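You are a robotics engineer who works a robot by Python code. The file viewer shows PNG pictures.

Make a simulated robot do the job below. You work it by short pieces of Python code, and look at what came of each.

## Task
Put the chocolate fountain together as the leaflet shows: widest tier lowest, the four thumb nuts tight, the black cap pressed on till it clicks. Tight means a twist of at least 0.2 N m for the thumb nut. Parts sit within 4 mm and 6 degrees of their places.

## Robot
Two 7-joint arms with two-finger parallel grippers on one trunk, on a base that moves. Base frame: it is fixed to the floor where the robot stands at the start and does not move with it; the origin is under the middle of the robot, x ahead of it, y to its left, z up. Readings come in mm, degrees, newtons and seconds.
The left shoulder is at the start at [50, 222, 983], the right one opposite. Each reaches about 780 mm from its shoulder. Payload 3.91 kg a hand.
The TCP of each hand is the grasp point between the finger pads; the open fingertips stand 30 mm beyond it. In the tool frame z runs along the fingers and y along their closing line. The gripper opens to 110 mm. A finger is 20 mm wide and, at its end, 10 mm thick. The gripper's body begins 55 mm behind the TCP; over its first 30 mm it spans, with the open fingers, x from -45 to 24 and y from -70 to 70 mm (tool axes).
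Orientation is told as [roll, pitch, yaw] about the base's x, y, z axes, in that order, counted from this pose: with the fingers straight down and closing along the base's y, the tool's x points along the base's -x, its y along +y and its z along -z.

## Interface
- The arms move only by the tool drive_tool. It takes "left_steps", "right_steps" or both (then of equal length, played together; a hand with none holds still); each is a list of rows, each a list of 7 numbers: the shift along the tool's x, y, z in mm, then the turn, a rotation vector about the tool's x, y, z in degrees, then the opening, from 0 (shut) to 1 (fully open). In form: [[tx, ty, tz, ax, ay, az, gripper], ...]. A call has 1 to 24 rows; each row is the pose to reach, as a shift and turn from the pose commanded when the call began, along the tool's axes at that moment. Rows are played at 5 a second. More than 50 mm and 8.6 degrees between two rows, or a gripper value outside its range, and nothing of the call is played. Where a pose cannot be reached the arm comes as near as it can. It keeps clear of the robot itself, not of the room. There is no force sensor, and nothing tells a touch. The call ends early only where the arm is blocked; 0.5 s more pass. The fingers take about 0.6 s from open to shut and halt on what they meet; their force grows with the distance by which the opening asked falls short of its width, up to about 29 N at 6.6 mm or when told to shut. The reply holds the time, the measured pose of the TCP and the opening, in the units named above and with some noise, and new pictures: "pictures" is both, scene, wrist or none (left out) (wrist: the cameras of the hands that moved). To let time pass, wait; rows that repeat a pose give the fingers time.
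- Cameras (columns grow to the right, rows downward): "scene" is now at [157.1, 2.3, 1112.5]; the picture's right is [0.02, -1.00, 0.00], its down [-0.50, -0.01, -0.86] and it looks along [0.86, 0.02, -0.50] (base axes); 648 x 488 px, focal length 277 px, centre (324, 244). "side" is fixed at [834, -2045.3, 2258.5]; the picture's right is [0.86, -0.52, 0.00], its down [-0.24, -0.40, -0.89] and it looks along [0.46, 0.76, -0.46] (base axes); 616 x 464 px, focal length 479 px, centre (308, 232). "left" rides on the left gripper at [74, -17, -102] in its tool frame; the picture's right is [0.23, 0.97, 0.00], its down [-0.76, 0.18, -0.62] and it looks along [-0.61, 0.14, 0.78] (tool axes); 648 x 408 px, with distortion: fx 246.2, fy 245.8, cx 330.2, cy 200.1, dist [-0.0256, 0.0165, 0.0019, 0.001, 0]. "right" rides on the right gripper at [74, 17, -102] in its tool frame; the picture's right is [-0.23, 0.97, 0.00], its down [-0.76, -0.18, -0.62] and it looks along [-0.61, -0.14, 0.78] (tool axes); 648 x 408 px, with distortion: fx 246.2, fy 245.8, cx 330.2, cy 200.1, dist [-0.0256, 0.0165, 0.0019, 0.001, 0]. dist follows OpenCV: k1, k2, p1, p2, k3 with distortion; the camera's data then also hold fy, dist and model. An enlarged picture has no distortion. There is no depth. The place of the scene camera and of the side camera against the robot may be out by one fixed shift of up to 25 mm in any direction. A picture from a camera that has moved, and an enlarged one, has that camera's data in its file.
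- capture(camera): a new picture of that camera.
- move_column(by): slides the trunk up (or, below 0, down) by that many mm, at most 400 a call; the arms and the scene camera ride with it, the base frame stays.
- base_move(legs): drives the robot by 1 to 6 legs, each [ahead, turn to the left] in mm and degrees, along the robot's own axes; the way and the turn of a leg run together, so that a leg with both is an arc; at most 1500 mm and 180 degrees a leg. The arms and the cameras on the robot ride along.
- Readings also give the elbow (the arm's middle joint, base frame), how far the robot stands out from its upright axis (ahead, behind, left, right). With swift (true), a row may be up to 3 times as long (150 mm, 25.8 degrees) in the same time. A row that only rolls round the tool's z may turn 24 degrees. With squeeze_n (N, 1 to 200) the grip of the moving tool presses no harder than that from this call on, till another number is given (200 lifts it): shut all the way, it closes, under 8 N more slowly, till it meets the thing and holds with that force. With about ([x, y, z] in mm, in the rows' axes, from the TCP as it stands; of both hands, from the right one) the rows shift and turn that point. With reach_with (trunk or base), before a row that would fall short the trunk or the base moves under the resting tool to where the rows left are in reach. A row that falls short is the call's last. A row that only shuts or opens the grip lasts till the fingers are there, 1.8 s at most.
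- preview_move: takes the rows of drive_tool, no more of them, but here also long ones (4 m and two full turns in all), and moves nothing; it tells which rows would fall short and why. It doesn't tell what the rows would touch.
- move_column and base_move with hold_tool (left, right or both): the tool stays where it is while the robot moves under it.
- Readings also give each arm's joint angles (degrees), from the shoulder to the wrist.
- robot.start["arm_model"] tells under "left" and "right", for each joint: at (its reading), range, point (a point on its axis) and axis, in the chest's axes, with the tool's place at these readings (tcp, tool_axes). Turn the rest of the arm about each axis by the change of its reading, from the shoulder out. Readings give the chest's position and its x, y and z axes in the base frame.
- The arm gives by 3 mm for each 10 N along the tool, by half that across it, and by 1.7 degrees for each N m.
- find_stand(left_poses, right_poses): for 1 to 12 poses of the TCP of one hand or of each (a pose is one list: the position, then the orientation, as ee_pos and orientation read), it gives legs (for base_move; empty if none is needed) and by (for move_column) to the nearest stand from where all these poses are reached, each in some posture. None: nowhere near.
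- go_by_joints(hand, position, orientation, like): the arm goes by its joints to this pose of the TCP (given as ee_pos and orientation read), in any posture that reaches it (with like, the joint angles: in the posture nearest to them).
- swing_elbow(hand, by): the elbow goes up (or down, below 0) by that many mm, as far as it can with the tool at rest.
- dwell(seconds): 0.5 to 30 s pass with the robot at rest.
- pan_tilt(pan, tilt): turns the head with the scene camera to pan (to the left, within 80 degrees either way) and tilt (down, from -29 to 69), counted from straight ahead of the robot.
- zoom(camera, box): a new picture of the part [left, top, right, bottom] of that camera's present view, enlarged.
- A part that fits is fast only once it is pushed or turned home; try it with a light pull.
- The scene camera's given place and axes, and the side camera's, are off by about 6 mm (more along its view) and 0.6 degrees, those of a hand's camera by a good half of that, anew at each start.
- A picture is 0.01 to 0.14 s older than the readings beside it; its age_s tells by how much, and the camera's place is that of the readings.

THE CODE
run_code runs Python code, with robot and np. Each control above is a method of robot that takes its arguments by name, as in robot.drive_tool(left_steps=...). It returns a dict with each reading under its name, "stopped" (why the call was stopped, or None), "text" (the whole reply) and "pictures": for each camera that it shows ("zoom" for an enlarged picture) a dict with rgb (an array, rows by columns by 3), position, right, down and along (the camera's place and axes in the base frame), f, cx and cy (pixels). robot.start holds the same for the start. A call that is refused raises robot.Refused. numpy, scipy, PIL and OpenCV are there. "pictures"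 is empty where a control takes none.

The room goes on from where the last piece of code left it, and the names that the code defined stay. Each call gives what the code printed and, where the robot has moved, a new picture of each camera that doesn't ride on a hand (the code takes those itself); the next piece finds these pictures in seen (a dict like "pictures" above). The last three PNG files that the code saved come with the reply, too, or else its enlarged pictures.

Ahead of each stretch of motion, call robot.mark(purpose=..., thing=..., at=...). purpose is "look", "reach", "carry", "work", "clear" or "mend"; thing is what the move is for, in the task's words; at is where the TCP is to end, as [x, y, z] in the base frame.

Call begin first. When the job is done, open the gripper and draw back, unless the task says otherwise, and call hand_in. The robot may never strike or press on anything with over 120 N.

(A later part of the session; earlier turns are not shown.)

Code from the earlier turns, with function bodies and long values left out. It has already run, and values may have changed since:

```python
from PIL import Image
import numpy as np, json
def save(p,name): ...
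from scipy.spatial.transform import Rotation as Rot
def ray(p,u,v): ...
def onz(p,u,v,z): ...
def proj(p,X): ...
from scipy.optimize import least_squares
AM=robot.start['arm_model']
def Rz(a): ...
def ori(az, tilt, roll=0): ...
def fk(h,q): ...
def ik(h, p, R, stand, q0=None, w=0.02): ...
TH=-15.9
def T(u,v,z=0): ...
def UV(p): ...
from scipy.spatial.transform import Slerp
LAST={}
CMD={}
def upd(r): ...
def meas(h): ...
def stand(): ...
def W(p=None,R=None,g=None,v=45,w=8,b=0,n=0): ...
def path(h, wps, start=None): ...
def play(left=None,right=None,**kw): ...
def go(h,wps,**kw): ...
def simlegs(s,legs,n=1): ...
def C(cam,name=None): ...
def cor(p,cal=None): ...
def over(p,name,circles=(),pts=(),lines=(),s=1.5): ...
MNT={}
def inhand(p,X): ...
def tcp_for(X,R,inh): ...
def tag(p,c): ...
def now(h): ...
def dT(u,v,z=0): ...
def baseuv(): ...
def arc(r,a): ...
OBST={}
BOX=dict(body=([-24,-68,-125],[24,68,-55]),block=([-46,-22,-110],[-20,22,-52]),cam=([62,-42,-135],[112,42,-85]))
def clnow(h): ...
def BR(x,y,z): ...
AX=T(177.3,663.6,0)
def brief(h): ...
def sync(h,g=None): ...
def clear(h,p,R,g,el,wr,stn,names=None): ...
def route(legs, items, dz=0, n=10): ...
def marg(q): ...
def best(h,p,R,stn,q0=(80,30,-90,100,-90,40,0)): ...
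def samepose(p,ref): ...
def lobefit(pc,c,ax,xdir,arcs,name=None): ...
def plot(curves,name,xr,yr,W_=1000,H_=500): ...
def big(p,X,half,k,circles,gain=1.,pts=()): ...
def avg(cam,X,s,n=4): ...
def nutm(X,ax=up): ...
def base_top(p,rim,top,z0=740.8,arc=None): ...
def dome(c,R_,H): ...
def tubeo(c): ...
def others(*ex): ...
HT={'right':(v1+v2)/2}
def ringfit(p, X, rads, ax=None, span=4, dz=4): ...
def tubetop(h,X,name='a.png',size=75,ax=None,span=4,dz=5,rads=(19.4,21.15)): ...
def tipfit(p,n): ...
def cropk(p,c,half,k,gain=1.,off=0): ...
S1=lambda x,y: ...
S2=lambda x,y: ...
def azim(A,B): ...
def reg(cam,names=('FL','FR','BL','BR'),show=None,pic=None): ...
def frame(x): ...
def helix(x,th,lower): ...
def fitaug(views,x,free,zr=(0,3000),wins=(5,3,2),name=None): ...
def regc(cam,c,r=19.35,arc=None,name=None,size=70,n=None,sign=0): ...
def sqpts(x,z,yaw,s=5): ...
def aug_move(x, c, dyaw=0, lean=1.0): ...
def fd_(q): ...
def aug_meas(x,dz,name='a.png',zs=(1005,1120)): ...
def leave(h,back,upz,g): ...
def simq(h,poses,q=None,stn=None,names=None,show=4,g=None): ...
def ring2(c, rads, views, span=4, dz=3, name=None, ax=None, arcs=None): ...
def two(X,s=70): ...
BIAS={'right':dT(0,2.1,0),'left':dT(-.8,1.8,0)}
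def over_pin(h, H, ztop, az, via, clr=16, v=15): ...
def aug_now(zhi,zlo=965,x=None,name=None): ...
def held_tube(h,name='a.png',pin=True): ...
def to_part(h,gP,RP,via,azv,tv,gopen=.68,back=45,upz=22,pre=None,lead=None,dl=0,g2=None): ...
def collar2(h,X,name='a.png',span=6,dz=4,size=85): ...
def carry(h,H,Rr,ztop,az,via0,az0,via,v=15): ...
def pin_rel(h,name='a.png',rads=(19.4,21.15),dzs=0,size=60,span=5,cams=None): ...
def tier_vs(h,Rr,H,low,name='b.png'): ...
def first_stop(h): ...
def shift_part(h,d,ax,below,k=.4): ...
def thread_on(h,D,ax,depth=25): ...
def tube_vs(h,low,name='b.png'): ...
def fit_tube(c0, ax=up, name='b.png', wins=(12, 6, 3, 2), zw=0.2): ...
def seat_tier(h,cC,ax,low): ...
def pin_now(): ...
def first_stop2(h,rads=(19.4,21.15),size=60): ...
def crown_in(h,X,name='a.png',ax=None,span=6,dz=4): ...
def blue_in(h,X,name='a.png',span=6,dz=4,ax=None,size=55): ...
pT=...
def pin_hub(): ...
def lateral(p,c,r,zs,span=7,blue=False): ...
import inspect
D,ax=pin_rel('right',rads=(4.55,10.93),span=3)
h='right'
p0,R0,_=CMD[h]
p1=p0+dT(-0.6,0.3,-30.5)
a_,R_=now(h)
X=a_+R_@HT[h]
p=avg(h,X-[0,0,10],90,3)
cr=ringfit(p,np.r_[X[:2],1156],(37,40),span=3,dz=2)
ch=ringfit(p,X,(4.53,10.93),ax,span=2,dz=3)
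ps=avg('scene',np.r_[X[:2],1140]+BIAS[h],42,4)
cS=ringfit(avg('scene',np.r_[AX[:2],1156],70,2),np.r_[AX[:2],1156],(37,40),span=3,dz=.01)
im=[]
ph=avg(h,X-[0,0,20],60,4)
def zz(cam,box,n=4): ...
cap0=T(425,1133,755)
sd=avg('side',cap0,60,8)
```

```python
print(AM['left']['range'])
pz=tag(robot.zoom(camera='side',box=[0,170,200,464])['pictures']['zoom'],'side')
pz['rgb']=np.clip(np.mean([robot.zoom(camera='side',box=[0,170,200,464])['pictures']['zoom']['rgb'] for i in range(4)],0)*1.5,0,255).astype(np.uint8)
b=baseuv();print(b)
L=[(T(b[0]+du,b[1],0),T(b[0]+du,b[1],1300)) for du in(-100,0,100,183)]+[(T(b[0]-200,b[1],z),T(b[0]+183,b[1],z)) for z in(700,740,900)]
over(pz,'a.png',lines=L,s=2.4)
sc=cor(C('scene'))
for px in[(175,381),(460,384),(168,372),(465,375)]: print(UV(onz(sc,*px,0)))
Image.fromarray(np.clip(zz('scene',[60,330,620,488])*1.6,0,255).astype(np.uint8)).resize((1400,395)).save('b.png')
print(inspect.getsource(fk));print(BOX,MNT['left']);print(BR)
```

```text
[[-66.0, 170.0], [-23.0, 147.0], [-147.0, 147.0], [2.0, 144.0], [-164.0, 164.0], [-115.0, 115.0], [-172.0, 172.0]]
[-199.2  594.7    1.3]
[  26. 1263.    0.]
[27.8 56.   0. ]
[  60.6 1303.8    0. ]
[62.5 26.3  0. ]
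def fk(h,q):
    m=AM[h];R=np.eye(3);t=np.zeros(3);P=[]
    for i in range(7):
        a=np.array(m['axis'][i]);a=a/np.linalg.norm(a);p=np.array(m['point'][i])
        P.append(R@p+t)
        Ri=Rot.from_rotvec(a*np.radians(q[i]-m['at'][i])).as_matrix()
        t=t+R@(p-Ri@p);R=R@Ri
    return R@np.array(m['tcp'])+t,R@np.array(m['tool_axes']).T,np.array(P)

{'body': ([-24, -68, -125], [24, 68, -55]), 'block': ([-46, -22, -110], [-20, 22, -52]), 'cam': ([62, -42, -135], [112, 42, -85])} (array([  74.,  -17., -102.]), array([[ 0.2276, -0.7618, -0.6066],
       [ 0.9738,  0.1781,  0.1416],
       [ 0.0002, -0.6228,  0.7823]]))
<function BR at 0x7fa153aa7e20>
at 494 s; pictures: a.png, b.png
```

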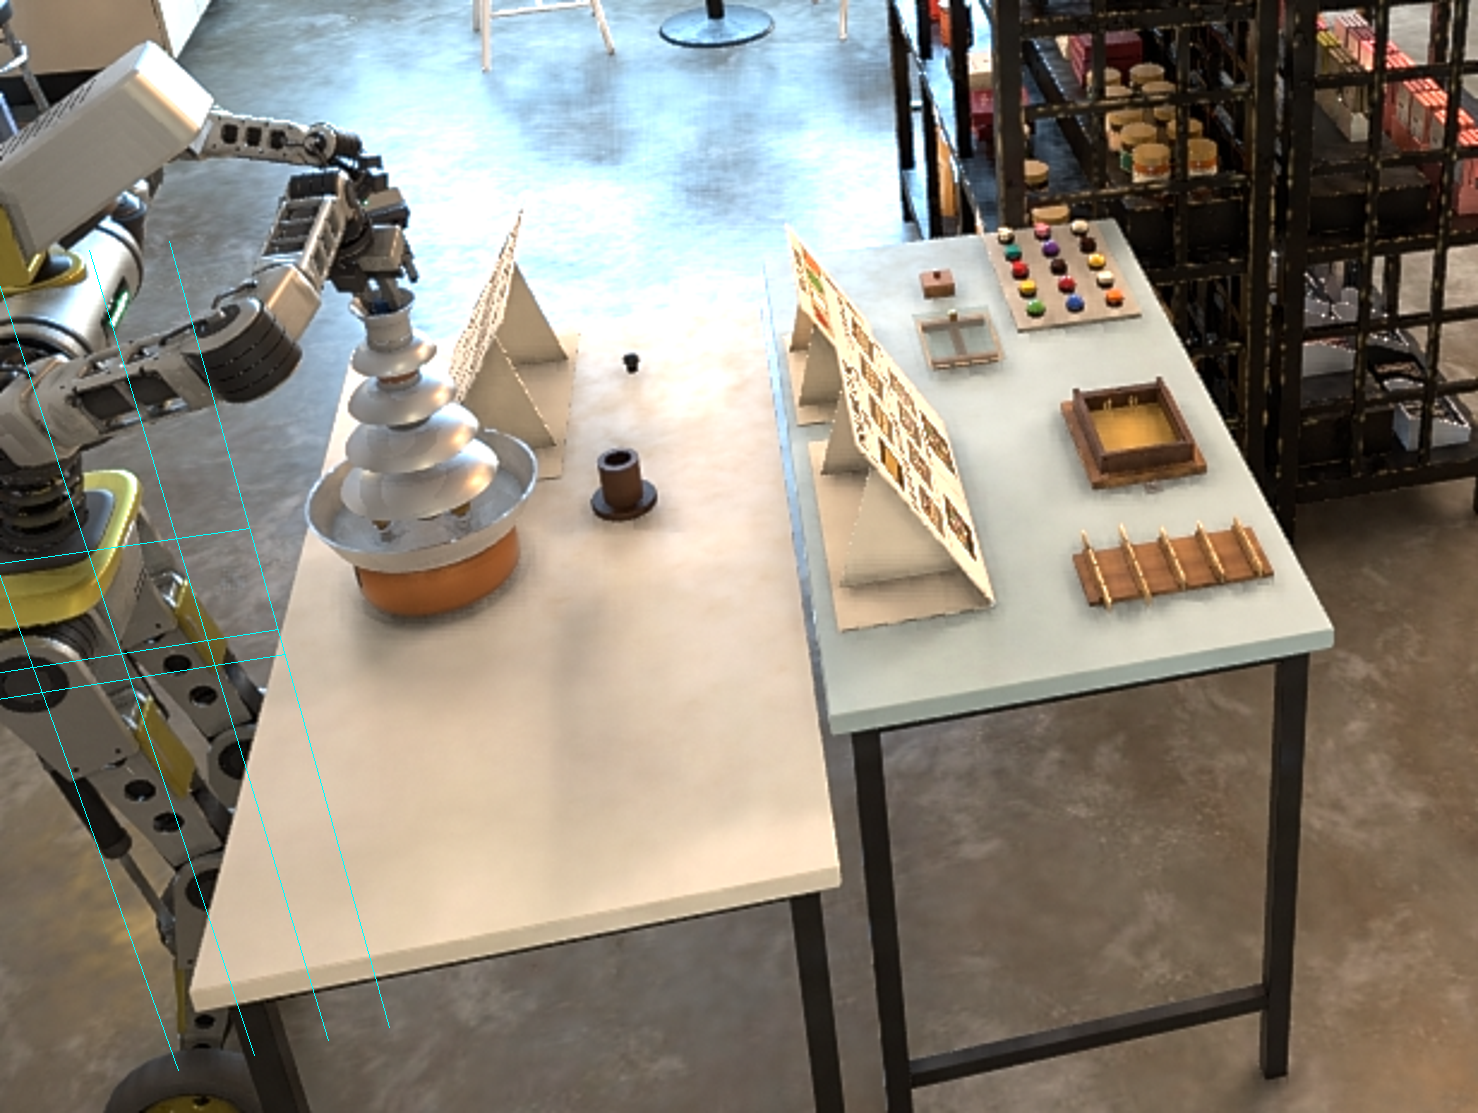

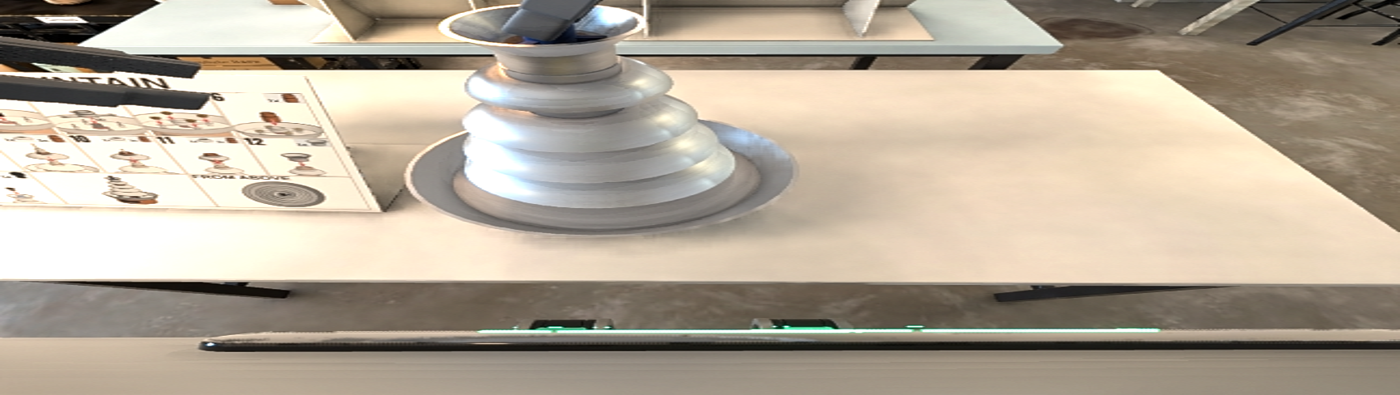

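```python
box=[0,275,120,365]
pz=tag(robot.zoom(camera='side',box=box)['pictures']['zoom'],'side')
pz['rgb']=np.clip(np.mean([robot.zoom(camera='side',box=box)['pictures']['zoom']['rgb'] for i in range(8)],0)*1.8,0,255).astype(np.uint8)
over(pz,'a.png',circles=[(T(b[0],b[1],740),183)],s=2)
print(UV(cor(pz)['position']))
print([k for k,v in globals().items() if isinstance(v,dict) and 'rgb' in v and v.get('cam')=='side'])
```

```text
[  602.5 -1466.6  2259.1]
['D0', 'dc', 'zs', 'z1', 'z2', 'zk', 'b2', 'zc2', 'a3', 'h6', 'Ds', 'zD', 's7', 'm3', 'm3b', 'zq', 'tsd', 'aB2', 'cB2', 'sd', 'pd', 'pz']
at 494 s; pictures: a.png
```

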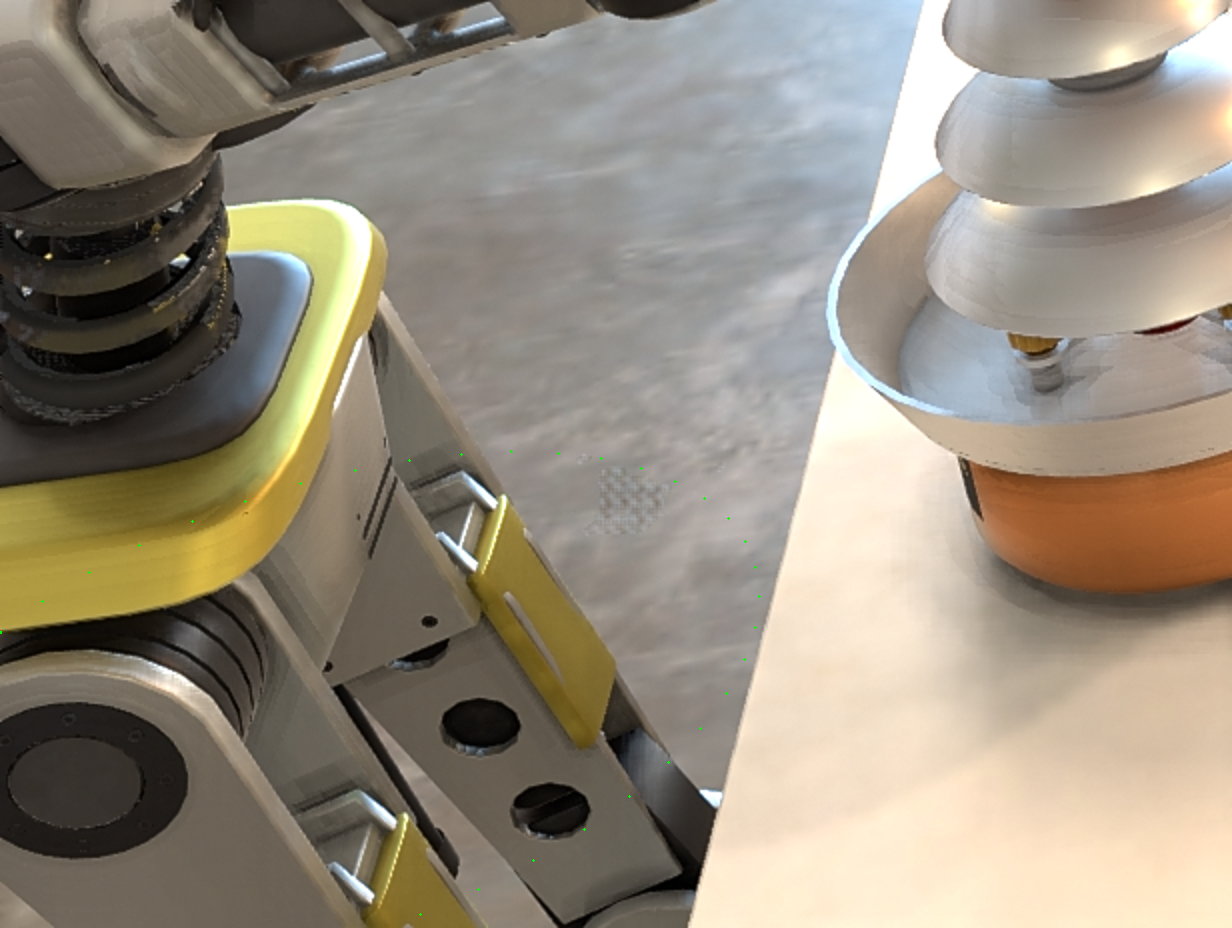

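```python
pc=cor(pz);s0=stand();o0=np.array([s0[0],s0[1],0]);Q=Rz(s0[2])
def mirror(l,r):
    f=lambda x:np.r_[proj(pc,o0+Q@x)[0]-np.array(l)/2,proj(pc,o0+Q@(x*[1,-1,1]))[0]-np.array(r)/2]
    s=least_squares(f,[50,100,700.]);print(s.x.round(),np.abs(s.fun).max().round(1))
mirror((505,497),(365,915));mirror((472,582),(405,815));mirror((385,270),(235,580))
o,d=ray(pc,75/2,782/2);oo,dd=Q.T@(o-o0),Q.T@d
for y in(-140,-160,-180,-200): print((oo+dd*(y-oo[1])/dd[1]).round())
print(robot.start['text'][:1500])
```

```text
[ 47. 154. 732.] 3.5
[ 47.  85. 731.] 0.7
[ 32. 123. 895.] 8.7
[ -50. -140.  820.]
[ -42. -160.  835.]
[ -34. -180.  850.]
[ -25. -200.  865.]
time: 0.0
left_ee_pos: [305.5, 460.3, 954.5]
left_orientation: [0.0, 0.0, 0.0]
left_width: 109.9
left_joint angles: [98.9, -8.8, 66.7, 106.0, 73.8, 110.8, 78.0]
left_elbow: [343.4, 195.9, 1035.5]
right_ee_pos: [370.7, -156.6, 1000.5]
right_orientation: [0.0, 0.0, 0.0]
right_width: 110.0
right_joint angles: [108.6, 39.9, -72.0, 105.0, -66.6, 114.1, -107.5]
right_elbow: [276.1, -398.5, 1062.9]
trunk travel left (down, up): [-225.0, 257.0]
robot x, y, heading: [3.5, -0.9, 0.0]
stands out: [417.0, 293.0, 530.0, 466.0]
chest position: [-0.9, 1.1, 983.3]
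chest axes: [[1.0, 0.0, 0.0], [0.0, 1.0, 0.0], [0.0, 0.0, 1.0]]
head pan, tilt: [1.2, 30.1]
at 494 s; pictures: none, as the robot has not moved
```

```python
def STN(u,v,a,z=1217): o=T(u,v,0);return [o[0],o[1],a+TH,z]
capc=T(425,1133,760)
q0=np.array(LAST['left_joint angles'],float)
res=[]
for a in(-40,-55,-70,-90):
  for vb in(900,1000):
    for az,tl in((-90,28),(-60,28),(-75,15),(-120,28)):
        stn=STN(-225,vb,a);Rp=ori(TH+az,tl,180);pP=tcp_for(capc,Rp,np.array([0,0,22.]))
        q=q0.copy();worst=(999,);em=0
        for dz in(480,400,320,240,160,80,0):
            q,e,el,wr=ik('left',pP+[0,0,dz],Rp,stn,q,w=.01);em=max(em,e);worst=min(worst,(*clear('left',pP+[0,0,dz],Rp,.5,el,wr,stn),dz))
        print(a,vb,az,tl,q.astype(int),em,UV(el).round(),marg(q),worst)
```

```text
-40 900 -90 28 [  57   64 -130   31    6   59 -124] 0 [ 210. 1167. 1129.] 17.0 (-5, 'leaflet', 'fore', 0)
-40 900 -60 28 [  53   78 -111   59  -10   31  -95] 0 [ 185. 1222. 1165.] 36.0 (-22, 'leaflet', 'fore', 0)
-40 900 -75 15 [  73   72 -134   54  -25   38  -88] 0 [ 210. 1188. 1172.] 13.0 (11, 'leaflet', 'fore', 0)
-40 900 -120 28 [  50   53 -132    8    4   78 -144] 25.8 [ 208. 1126. 1085.] 6.0 (-12, 'leaflet', 'fore', 0)
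-40 1000 -90 28 [ 50  67 -94  49 -35  48 -99] 0 [ 205. 1276. 1129.] 47.0 (-8, 'leaflet', 'fore', 0)
-40 1000 -60 28 [ 50  75 -96  69 -47  23 -59] 0 [ 193. 1308. 1153.] 51.0 (-25, 'leaflet', 'fore', 0)
-40 1000 -75 15 [  66   69 -113   62  -56   37  -59] 0 [ 216. 1273. 1159.] 34.0 (8, 'leaflet', 'fore', 0)
-40 1000 -120 28 [  55   45 -125    8   -8   77 -135] 2.4 [ 218. 1179. 1081.] 6.0 (-12, 'leaflet', 'fore', 0)
-55 900 -90 28 [  33   76 -130   34   34   63 -138] 0 [ 240. 1121. 1139.] 17.0 (9, 'leaflet', 'fore', 0)
-55 900 -60 28 [  57   87 -143   60   42   38 -129] 0 [ 236. 1146. 1189.] 4.0 (-4, 'leaflet', 'fore', 0)
-55 900 -75 15 [  49   88 -123   57   -3   36 -106] 0 [ 236. 1146. 1191.] 24.0 (23, 'leaflet', 'fore', 0)
-55 900 -120 28 [  15   65  -65    8  -28   81 -148] 13.2 [ 227. 1101. 1084.] 6.0 (-7, 'leaflet', 'fore', 0)
-55 1000 -90 28 [  43   83 -110   56    2   43 -121] 0 [ 244. 1229. 1172.] 37.0 (19, 'leaflet', 'fore', 0)
-55 1000 -60 28 [  60   90 -128   74   16   19 -110] 0 [ 235. 1249. 1198.] 19.0 (-4, 'leaflet', 'fore', 0)
-55 1000 -75 15 [ 32  88 -89  69 -40  30 -71] 0 [ 239. 1242. 1190.] 58.0 (23, 'leaflet', 'fore', 0)
-55 1000 -120 28 [  23   71  -70   32  -31   69 -133] 0 [ 241. 1203. 1115.] 30.0 (13, 'leaflet', 'fore', 0)
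-70 900 -90 28 [ 146  124 -136    9  -76   79 -128] 0.2 [ 214. 1085. 1079.] 7.0 (-23, 'leaflet', 'fore', 0)
-70 900 -60 28 [ 169  146  -67   51 -155   91 -100] 1.0 [ 154. 1041.  986.] 1.0 (-41, 'leaflet', 'fore', 0)
-70 900 -75 15 [ 119  132 -137   51  -73   57  -87] 0 [ 164. 1155. 1112.] 10.0 (-19, 'leaflet', 'fore', 0)
-70 900 -120 28 [ 151  120 -146    8  -81   84 -151] 22.3 [ 230. 1069. 1086.] 1.0 (-4, 'leaflet', 'fore', 0)
-70 1000 -90 28 [ 128  131 -141   53  -67   62 -100] 0 [ 175. 1236. 1091.] 6.0 (-30, 'leaflet', 'fore', 0)
-70 1000 -60 28 [ 118  138 -138   71  -73   41  -63] 0 [ 138. 1268. 1104.] 9.0 (-40, 'leaflet', 'fore', 0)
-70 1000 -75 15 [ 111  123 -146   69  -69   43  -67] 0 [ 194. 1245. 1147.] 1.0 (-1, 'leaflet', 'fore', 0)
-70 1000 -120 28 [ 151  124 -146   28  -83   83 -132] 0 [ 219. 1173. 1073.] 1.0 (-17, 'leaflet', 'fore', 0)
-90 900 -90 28 [ 121  140 -143    8  -40   75 -135] 34.4 [ 199. 1029. 1089.] 4.0 (-23, 'leaflet', 'fore', 0)
-90 900 -60 28 [ 131  142  -26    8 -154   75 -113] 21.2 [ 188. 1035. 1081.] 5.0 (-42, 'leaflet', 'fore', 0)
-90 900 -75 15 [ 131  138  -44    8 -152   75 -118] 13.6 [ 207. 1020. 1089.] 6.0 (-16, 'leaflet', 'fore', 0)
-90 900 -120 28 [ 122  136 -146    8  -49   79 -157] 53.9 [ 213. 1016. 1094.] 1.0 (-5, 'leaflet', 'fore', 0)
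-90 1000 -90 28 [ 145  142  -52   26 -148   91 -124] 16.6 [ 192. 1088. 1039.] 5.0 (-39, 'leaflet', 'fore', 0)
-90 1000 -60 28 [ 159  146  -38   45 -163   92 -102] 35.5 [ 174. 1051.  999.] 1.0 (-42, 'leaflet', 'fore', 0)
-90 1000 -75 15 [ 156  146  -55   45 -163   92 -104] 26.0 [ 177. 1057. 1004.] 1.0 (-40, 'leaflet', 'fore', 0)
-90 1000 -120 28 [ 130  131 -146    8  -55   83 -150] 17.4 [ 230. 1082. 1085.] 1.0 (-5, 'leaflet', 'fore', 0)
at 494 s; pictures: none, as the robot has not moved
```

```python
def trial(h,stn,az,tl,q0,az2s,zs=(480,400,320,240,160,80,0)):
    Rp=ori(TH+az,tl,180);pP=tcp_for(capc,Rp,np.array([0,0,22.]));q=np.array(q0,float);worst=(999,);em=0
    for dz in zs:
        q,e,el,wr=ik(h,pP+[0,0,dz],Rp,stn,q,w=.01);em=max(em,e);worst=min(worst,(*clear(h,pP+[0,0,dz],Rp,.5,el,wr,stn),dz))
    s=f'{az} {tl} {q.astype(int)} {em} {UV(el).round()} {marg(q)} {worst}'
    for dz in zs[::-1]: q,e,el,wr=ik(h,pP+[0,0,dz],Rp,stn,q,w=.01)
    for az2 in az2s:
        q2=q.copy();R2=ori(TH+az2,tl,180);p2=tcp_for(np.r_[pT[:2],1182],R2,np.array([0,0,22.]));sl=Slerp([0,1],Rot.from_matrix([Rp,R2]))
        for t in np.linspace(0,1,6): q2,e,el,wr=ik(h,(pP+[0,0,480])*(1-t)+p2*t,sl(t).as_matrix(),stn,q2,w=.01)
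        s+=f'\n        -> {az2} {q2.astype(int)} {e} {UV(el).round()} {marg(q2)}'
    return s
q0=[73.9,94.4,-71.5,126.6,-53.8,52.2,-46.5]
for a,vb in((-45,1000),(-55,1000)):
    for az,tl in((-90,0),(-90,12),(-120,12),(-60,8)):
        print('L',a,vb,trial('left',STN(-222,vb,a,1238),az,tl,q0,(-135,)))
q0=LAST['right_joint angles']
for a,vb in((90,1000),(75,1020),(60,1030)):
    for az,tl in((90,0),(90,12),(120,12)):
        print('R',a,vb,trial('right',STN(-222,vb,a,1238),az,tl,q0,(30,)))
```

```text
L -45 1000 -90 0 [  77   63 -137   60  -57   38  -62] 0 [ 252. 1206. 1192.] 10.0 (38, 'leaflet', 'fore', 0)
        -> -135 [ 121    7 -115   61  -54   89  -44] 0.0 [ 168.  954. 1385.] 26.0
L -45 1000 -90 12 [  72   67 -133   58  -35   35  -85] 0 [ 244. 1229. 1186.] 14.0 (31, 'leaflet', 'fore', 0)
        -> -135 [ 119   16 -109   67  -52   83  -44] 0.0 [ 199.  984. 1372.] 32.0
L -45 1000 -120 12 [  70   63 -132   49  -31   46 -117] 0 [ 248. 1208. 1174.] 15.0 (39, 'leaflet', 'fore', 0)
        -> -135 [ 124   14 -119   67  -43   79  -48] 0.0 [ 184.  984. 1393.] 28.0
L -45 1000 -60 8 [  77   68 -136   65  -53   30  -38] 0 [ 245. 1230. 1196.] 11.0 (28, 'leaflet', 'fore', 0)
        -> -135 [ 117   14 -106   65  -57   87  -42] 0.0 [ 195.  974. 1367.] 28.0
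L -55 1000 -90 0 [ 15  80 -60  66 -80  45 -57] 0 [ 241. 1230. 1173.] 64.0 (30, 'leaflet', 'fore', 0)
        -> -135 [-65 146  82  85 -70  92 -29] 27.6 [ 246.  980. 1344.] 1.0
L -55 1000 -90 12 [ 27  82 -82  63 -45  36 -83] 0 [ 244. 1230. 1186.] 61.0 (31, 'leaflet', 'fore', 0)
        -> -135 [-65 146  80  81 -64  87 -33] 1.1 [ 246.  980. 1344.] 1.0
L -55 1000 -120 12 [  22   78  -71   54  -51   48 -112] 0 [ 244. 1223. 1167.] 52.0 (35, 'leaflet', 'fore', 0)
        -> -135 [-65 146  80  81 -64  87 -33] 1.1 [ 246.  980. 1344.] 1.0
L -55 1000 -60 8 [ 21  84 -75  69 -65  32 -35] 0 [ 243. 1236. 1192.] 63.0 (26, 'leaflet', 'fore', 0)
        -> -135 [-65 146  81  82 -66  89 -31] 9.8 [ 246.  980. 1344.] 1.0
R 90 1000 90 0 [  63   90 -136   68  -40   28  -54] 0 [ 298. 1055. 1219.] 11.0 (59, 'leaflet', 'fore', 0)
        -> 30 [   0  146 -146  105    5   49  -82] 126.9 [ 176. 1035. 1478.] 1.0
R 90 1000 90 12 [ 129  129 -146   69  -96   53  -50] 0 [ 238.  923. 1112.] 1.0 (10, 'leaflet', 'fore', 0)
        -> 30 [  -4  146 -146  110   18   44  -90] 155.9 [ 176. 1050. 1479.] 1.0
R 90 1000 120 12 [  61   88 -144   61    8   33 -125] 0 [ 297. 1063. 1212.] 3.0 (69, 'leaflet', 'fore', 0)
        -> 30 [  -4  146 -146  110   18   44  -90] 155.9 [ 176. 1050. 1479.] 1.0
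R 75 1020 90 0 [  78   76 -140   67  -57   34  -41] 53.7 [ 302. 1016. 1205.] 7.0 (58, 'leaflet', 'fore', 0)
        -> 30 [  -4  146 -146  100   25   63 -109] 43.4 [ 175.  965. 1479.] 1.0
R 75 1020 90 12 [ 41  83 -98  69 -52  28 -54] 0 [ 298.  966. 1196.] 49.0 (56, 'leaflet', 'fore', 0)
        -> 30 [  -4  146 -146  103   32   62 -113] 74.2 [ 175.  966. 1479.] 1.0
R 75 1020 120 12 [ 32  80 -85  61 -48  39 -90] 0 [ 296.  972. 1180.] 59.0 (63, 'leaflet', 'fore', 0)
        -> 30 [  -4  146 -146  103   32   62 -113] 74.2 [ 175.  966. 1479.] 1.0
R 60 1030 90 0 [  72   58 -124   57  -67   44  -37] 0 [ 286.  981. 1174.] 23.0 (48, 'leaflet', 'fore', 0)
        -> 30 [ 169   73 -146  143  -36  114   95] 370.0 [ 256.  853. 1333.] 1.0
R 60 1030 90 12 [  64   65 -112   62  -63   36  -47] 0 [ 285.  938. 1169.] 35.0 (46, 'leaflet', 'fore', 0)
        -> 30 [ 83 146 -64  79 -79 114 -32] 129.3 [  35.  669. 1275.] 1.0
R 60 1030 120 12 [  64   61 -113   52  -52   44  -87] 0 [ 284.  956. 1161.] 34.0 (53, 'leaflet', 'fore', 0)
        -> 30 [ 83 146 -64  79 -79 114 -32] 129.3 [  35.  669. 1275.] 1.0
at 494 s; pictures: none, as the robot has not moved
```

```python
ims=[]
for k in ['D0','Ds','s7','tsd','zD','dc','m3','aB2','pd']:
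    v=globals()[k];ims.append(np.array(Image.fromarray(v['rgb']).resize((462,348))));print(k,v['f'])
Image.fromarray(np.vstack([np.hstack(ims[i:i+3]) for i in(0,3,6)])).save('a.png')
Image.fromarray(np.clip(zz('side',[0,374,120,464],6)*2.,0,255).astype(np.uint8)).save('b.png')
import glob,os
print(sorted(glob.glob('*.png'),key=os.path.getmtime)[-60:])
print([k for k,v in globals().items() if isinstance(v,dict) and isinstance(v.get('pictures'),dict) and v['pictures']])
```

```text
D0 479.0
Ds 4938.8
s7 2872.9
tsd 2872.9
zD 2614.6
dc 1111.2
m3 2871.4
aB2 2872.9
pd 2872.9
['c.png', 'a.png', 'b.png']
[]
at 494 s; pictures: a.png, b.png
```

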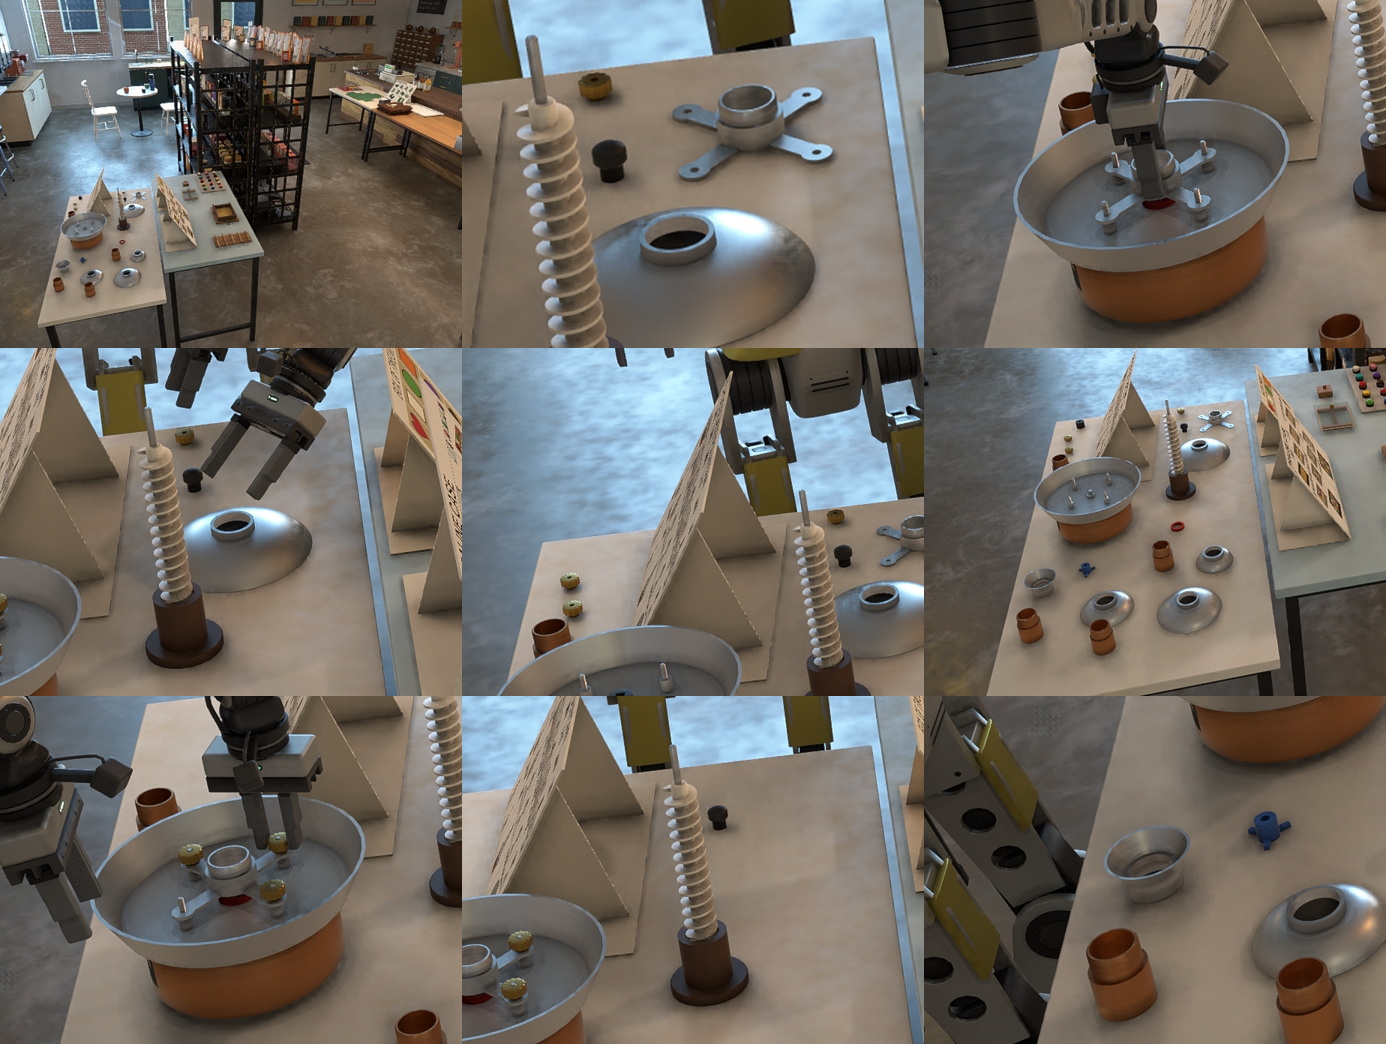

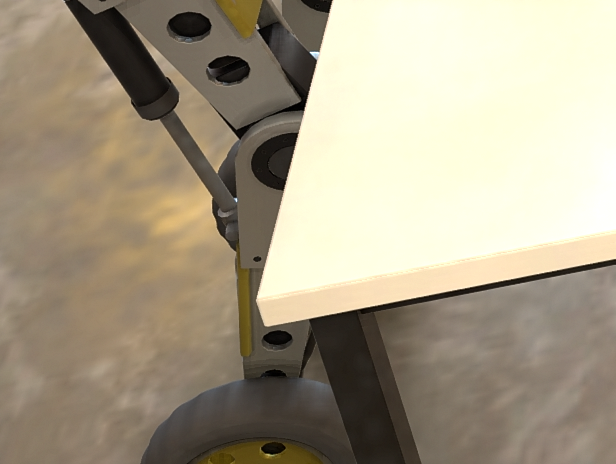

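```python
h='right'
print(LAST['time'],LAST['right_width'],baseuv().round(1))
p0,R0,_=CMD[h]
Rl=ori(TH+70,20,180);pl=p0+dT(-10,-35,75)
ps_rel=[(p0+[0,0,1.5],R0,.27)]*2+path(h,[W(p0+[0,0,32],v=14,b=1),W(pl,Rl,.42,v=24)],start=(p0+[0,0,1.5],R0,.27))
ql=simq(h,ps_rel,names=others('aug','crownon','stack'),show=0)
b=baseuv();legs=[arc(-42,90-b[2])];s=simlegs(b,legs)[-1];legs+=[[float(1020-75-s[1]),0.],arc(150,-30)]
e=simlegs(b,legs)[-1];print(legs,simlegs(b,legs).round())
_,_,el,wr=ik(h,pl,Rl,stand(),ql,w=.01)
stn=stand();PL=fk('left',LAST['left_joint angles'])[2]@Rz(stn[2]).T+[stn[0],stn[1],stn[3]]
route(legs,[(h,pl,Rl,.42,el,wr,None),('left',*meas('left'),.45,PL[3],PL[5],None)],n=16)
def ride(p,R,s0,s1):
    Q=Rz(s1[2]-s0[2]);return Q@(np.array(p)-[s0[0],s0[1],s0[3]])+[s1[0],s1[1],s1[3]],Q@R
for hd_,az,tl in((60,100,10),(60,120,10),(65,110,10),(70,110,10),(65,110,0)):
    sB=STN(e[0],e[1],hd_,stn[3]);pa,Ra=ride(pl,Rl,stn,sB)
    Rp=ori(TH+az,tl,180);pP=tcp_for(capc,Rp,np.array([0,0,22.]))
    ps=path(h,[W(T(330,1170,1130),ori(TH+az+5,tl+2,180),v=45,b=2),W(pP+[0,0,230],Rp,v=45,b=2),W(pP,v=35)],start=(pa,Ra,.42))
    print(hd_,az,tl,UV(pa));q=simq(h,ps,q=ql,stn=sB,show=0)
```

```text
494.2 20.8 [-199.2  594.7    1.3]
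  n 7 end [121  23 -84 100 -63  82  13] el [  96.  279. 1363.] err 0 step 4.0 margin 33.0 min j6 67.0 clear (37, 'tier4', 'f1', 0)
[[-65.02049595379675, 88.7], [392.2891895915533, 0.0], [78.53981633974482, -30.0]] [[-240.  553.   90.]
 [-240.  945.   90.]
 [-220. 1020.   60.]]
    (48, 'aug', 'f1', 'right', -203, 594, 7)
    (59, 'aug', 'f2', 'right', -199, 595, 1)
    (68, 'crownon', 'f1', 'right', -211, 593, 18)
    (94, 'crownon', 'upper', 'right', -238, 565, 73)
    (100, 'aug', 'upper', 'right', -235, 572, 62)
    (105, 'tier4', 'f1', 'left', -199, 595, 1)
60 100 10 [ -47.6 1347.8 1252.6]
  n 20 end [  67   66 -111   63  -67   42  -53] el [ 288.  930. 1156.] err 0 step 8.0 margin 22.0 min j6 42.0 clear (47, 'leaflet', 'fore', 19)
60 120 10 [ -47.6 1347.8 1252.6]
  n 20 end [  65   64 -107   58  -64   48  -77] el [ 287.  938. 1148.] err 0 step 8.0 margin 20.0 min j6 48.0 clear (49, 'leaflet', 'fore', 19)
65 110 10 [ -76.8 1361.5 1252.6]
  n 21 end [  69   71 -117   64  -59   40  -67] el [ 295.  946. 1168.] err 0 step 8.0 margin 18.0 min j6 40.0 clear (56, 'leaflet', 'fore', 20)
70 110 10 [-107.1 1372.7 1252.6]
  n 22 end [  75   77 -129   67  -52   36  -72] el [ 301.  963. 1184.] err 0 step 9.0 margin 14.0 min j6 36.0 clear (58, 'leaflet', 'f2', 12)
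65 110 0 [ -76.8 1361.5 1252.6]
  n 21 end [  71   68 -118   65  -75   46  -52] el [ 296.  964. 1167.] err 0 step 8.0 margin 12.0 min j6 46.0 clear (50, 'leaflet', 'fore', 20)
at 494 s; pictures: none, as the robot has not moved
```

```python
sB=STN(-222,1020,65,stn[3]);Rp=ori(TH+110,10,180);pP=tcp_for(capc,Rp,np.array([0,0,22.]))
qP=np.array([69,71,-117,64,-59,40,-67.])
for hd_,az2 in((0,45),(0,30),(10,45),(-10,35),(20,45)):
    sC=STN(-222,1020,hd_,stn[3]);ph=pP+dT(-60,0,470)
    psu=path(h,[W(pP+[0,0,300],v=45,b=2),W(ph)],start=(pP,Rp,0));q=qP
    for p,R,g in psu: q,e_,el,wr=ik(h,p,R,sB,q,w=.01)
    pa,Ra=ride(ph,Rp,sB,sC);R2=ori(TH+az2,10,180);p2=tcp_for(np.r_[pT[:2],1180],R2,np.array([0,0,22.]))
    print(hd_,az2,q.astype(int),e_,UV(pa));simq(h,path(h,[W(p2+[0,0,50],R2,b=1),W(p2,v=15)],start=(pa,Ra,.2)),q=q,stn=sC,show=0,names=others('aug'))
robot.mark(purpose='clear',thing='blue centring piece',at=[float(x) for x in pl])
r=play(right=ps_rel);brief(h);print(LAST['right_width']);clnow(h)
ps_=avg('scene',np.r_[AX[:2],1150],70,3);save(ps_,'a.png')
ph_=avg(h,np.r_[AX[:2],1150],70,3);save(ph_,'b.png')
```

```text
0 45 [ 166   79 -134   86  -73  114  -37] 0.0 [ 125.8  533.1 1251.7]
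  n 7 end [ 154   69 -134  102  -64   93  -17] el [-106.  526. 1320.] err 0 step 7.0 margin 6.0 min j6 93.0 clear (20, 'crownon', 'f2', 6)
0 30 [ 166   79 -134   86  -73  114  -37] 0.0 [ 125.8  533.1 1251.7]
  n 7 end [ 156   68 -137  104  -66   91   -1] el [-109.  526. 1324.] err 0 step 12.0 margin 6.0 min j6 91.0 clear (20, 'crownon', 'f2', 6)
10 45 [ 166   79 -134   86  -73  114  -37] 0.0 [ 205.1  600.8 1251.7]
  n 5 end [ 167   88 -134  109  -74  111  -11] el [ -64.  520. 1237.] err 0 step 17.0 margin 1.0 min j6 111.0 clear (20, 'crownon', 'f2', 4)
-10 35 [ 166   79 -134   86  -73  114  -37] 0.0 [  35.9  480.1 1251.7]
  n 9 end [ 143   52 -131   95  -58   83  -12] el [-125.  549. 1366.] err 0 step 7.0 margin 7.0 min j6 83.0 clear (20, 'crownon', 'f2', 8)
20 45 [ 166   79 -134   86  -73  114  -37] 0.0 [ 271.4  681.4 1251.7]
  n 6 end [ 69 113 -41 113 -67 103 -17] el [ -91.  534. 1270.] err 64.9 step 103.0 margin 1.0 min j6 103.0 clear (20, 'crownon', 'f2', 5)
  right q [121.1, 23.0, -84.4, 101.1, -63.0, 81.2, 13.5] dev [-2.7  3.9 -1.4] [-2.4  2.5 -1.8] twist [ 0.1  -0.38  0.14] [ 0.  -0.5  0.2] chest [619.2, 171.5, 1216.1] t 496.5
46.3
right clearance (59, 'aug', 'f2')
at 497 s; pictures: scene, side, a.png, b.png
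```

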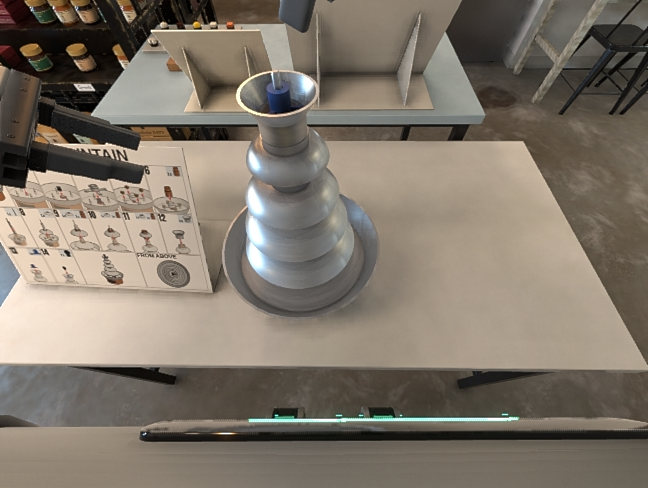

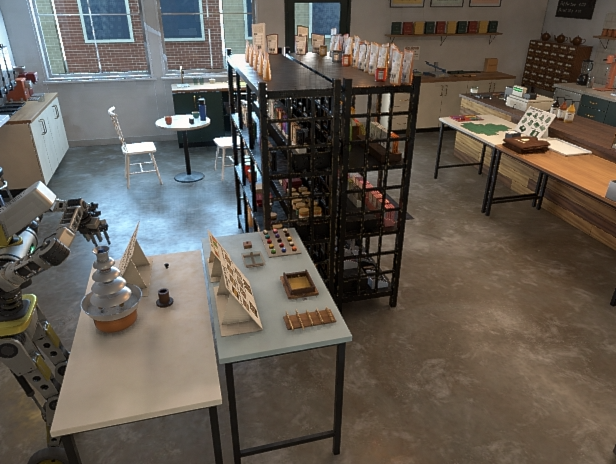

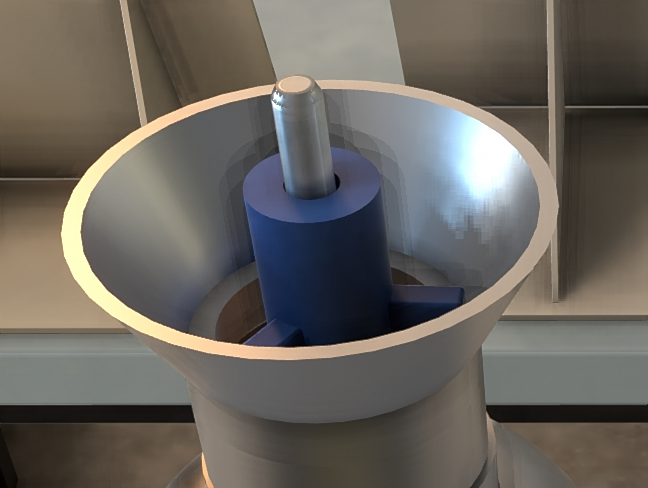

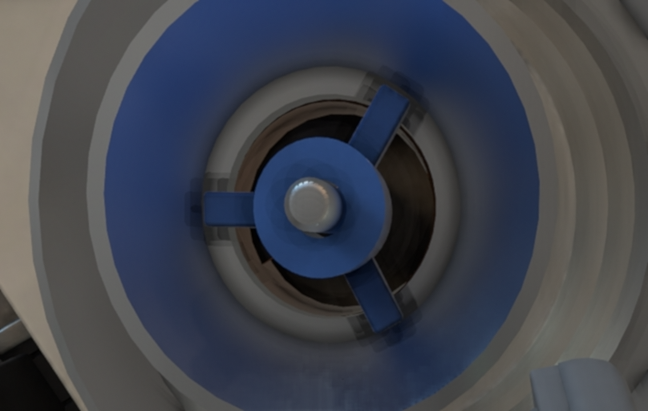

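```python
pS=avg('scene',np.r_[AX[:2],1160],60,4);pH=avg(h,np.r_[AX[:2],1160],60,4)
cR=ringfit(pS,np.r_[AX[:2],1156],(37,40),span=3,dz=.01)
d=None
for nm,z,rads in(('hub',1160,(10.93,)),('pin',1174.8,(2.45,2.9))):
    c=ringfit(pS,np.r_[cR[:2],z],rads,span=2.5,dz=.01);o=cor(pS)['position'];dd=c-o
    t=((cR-o)[:2]@dd[:2])/(dd[:2]@dd[:2]);P=o+dd*t;print(nm,UV(P),'rim',UV(cR));globals()['c_'+nm]=P
over(pS,'a.png',circles=[(cR,37),(cR,40),(c_hub,10.93),(c_pin,2.7)],s=1.6)
cRh=ringfit(pH,np.r_[AX[:2],1156],(37,40),span=3,dz=2);print('hand: rim',UV(cRh),'hub',UV(ringfit(pH,np.r_[cRh[:2],1160],(10.93,),span=2,dz=.01)),'pin',UV(ringfit(pH,np.r_[cRh[:2],1174.8],(4.,),span=2,dz=.01)))
pSide0=avg('side',np.r_[AX[:2],1160],50,8);save(pSide0,'b.png')
```

```text
hub [ 177.1  664.1 1160. ] rim [ 177.   665.  1155.9]
pin [ 177.   664.7 1174.9] rim [ 177.   665.  1155.9]
hand: rim [ 176.9  663.8 1156. ] hub [ 177.3  663.1 1159.9] pin [ 177.6  663.3 1174.7]
at 497 s; pictures: a.png, b.png
```

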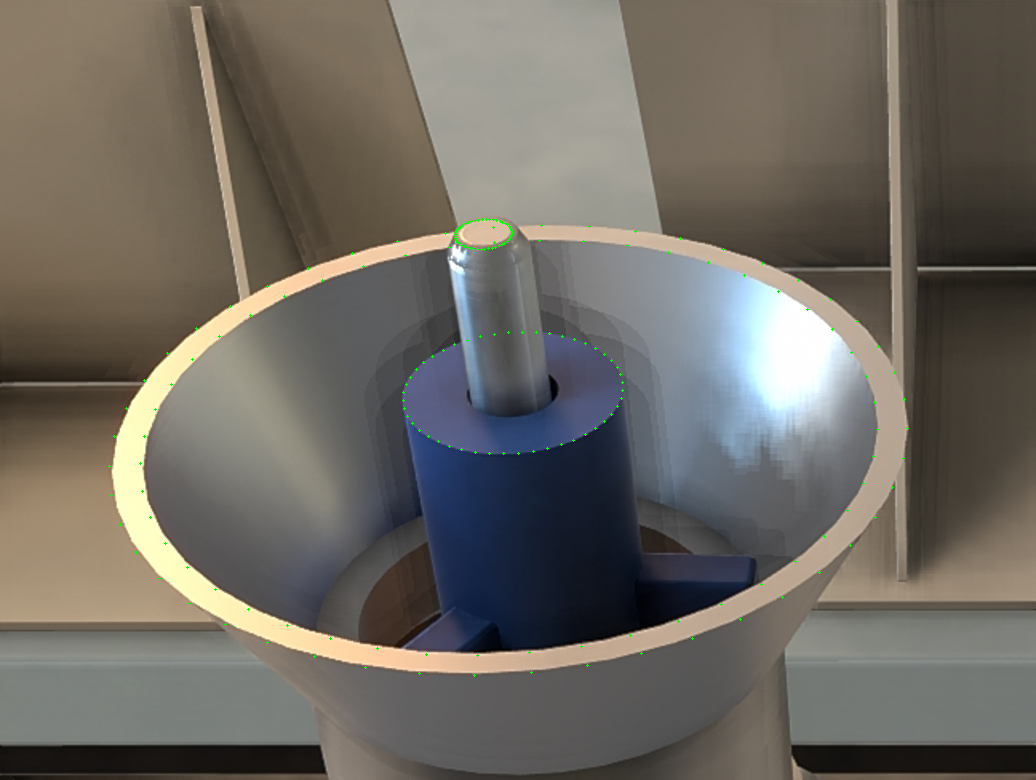

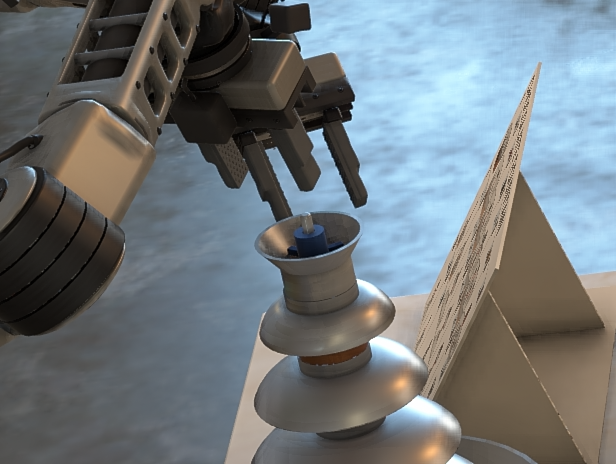

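```python
b=baseuv();legs=[arc(-42,90-b[2])];s=simlegs(b,legs)[-1];legs+=[[float(1020-80-s[1]),0.],arc(190,-25)]
print(simlegs(b,legs).round())
sA=stand();sB=STN(*simlegs(b,legs)[-1],sA[3])
robot.mark(purpose='reach',thing='black cap',at=[float(x) for x in T(425,1133,783)])
r=upd(robot.base_move(legs=legs));print(r['text']);print(baseuv().round(1))
for k in('left','right'):
    sync(k);print(k,UV(CMD[k][0]),UV(LAST[k+'_elbow']))
```

```text
[[-240.  553.   90.]
 [-240.  940.   90.]
 [-222. 1020.   65.]]
STOPPED stopped in leg 1: the robot was blocked (the scanner: something stands in the base's way); the commanded pose is now the measured one
time: 501.7
left_ee_pos: [956.1, 432.3, 1109.3]
left_orientation: [0.2, 50.0, 114.5]
left_width: 49.8
left_joint angles: [73.8, 94.4, -71.6, 126.6, -53.8, 52.2, -46.6]
left_elbow: [639.3, 694.6, 1221.7]
right_ee_pos: [973.1, 202.2, 1251.1]
right_orientation: [0.4, 20.3, -109.2]
right_width: 46.3
right_joint angles: [121.1, 23.0, -84.4, 101.1, -63.0, 81.2, 13.5]
right_elbow: [907.1, -136.2, 1366.3]
trunk travel left (down, up): [-460.0, 23.0]
robot x, y, heading: [609.1, 172.4, 1.7]
stands out: [421.0, 293.0, 582.0, 376.0]
chest position: [606.4, 173.0, 1217.6]
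chest axes: [[0.9995, 0.0302, 0.0], [-0.0302, 0.9995, 0.0], [0.0, 0.0, 1.0]]
head pan, tilt: [0.0, 57.9]
stopped in leg 1: the robot was blocked (the scanner: something stands in the base's way); the commanded pose is now the measured one
[-211.2  592.2   17.6]
left [  51.6  937.5 1109.3] [-325.2 1102.7 1221.7]
right [ 131.1  720.6 1250.9] [ 159.9  377.  1366.3]
at 502 s; pictures: scene, side
```

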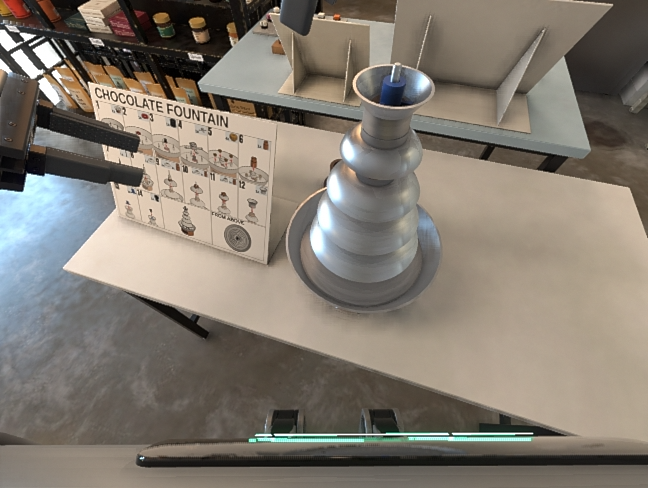

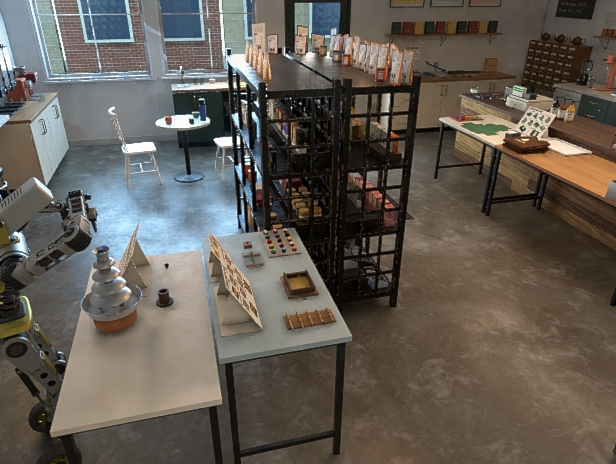

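```python
box=[0,330,130,464]
zs_=[robot.zoom(camera='side',box=box)['pictures']['zoom'] for i in range(8)]
pz=tag(zs_[0],'side');pz['rgb']=np.clip(np.mean([z['rgb'] for z in zs_],0)*2.,0,255).astype(np.uint8)
b=baseuv()
over(pz,'a.png',circles=[(T(b[0],b[1],0),293)],s=2)
sc=avg('scene',T(-60,620,400),330,3);sc['rgb']=np.clip(sc['rgb']*1.6,0,255).astype(np.uint8)
over(sc,'b.png',s=1.8)
sc2=cor(C('scene'))
for px in[(64,268),(300,364),(470,418)]: print(UV(onz(sc2,*px,740.3)))
```

```text
[ -10.8 1308.1  740.3]
[-44.4 720.  740.3]
[-39.8 410.3 740.3]
at 502 s; pictures: a.png, b.png
```

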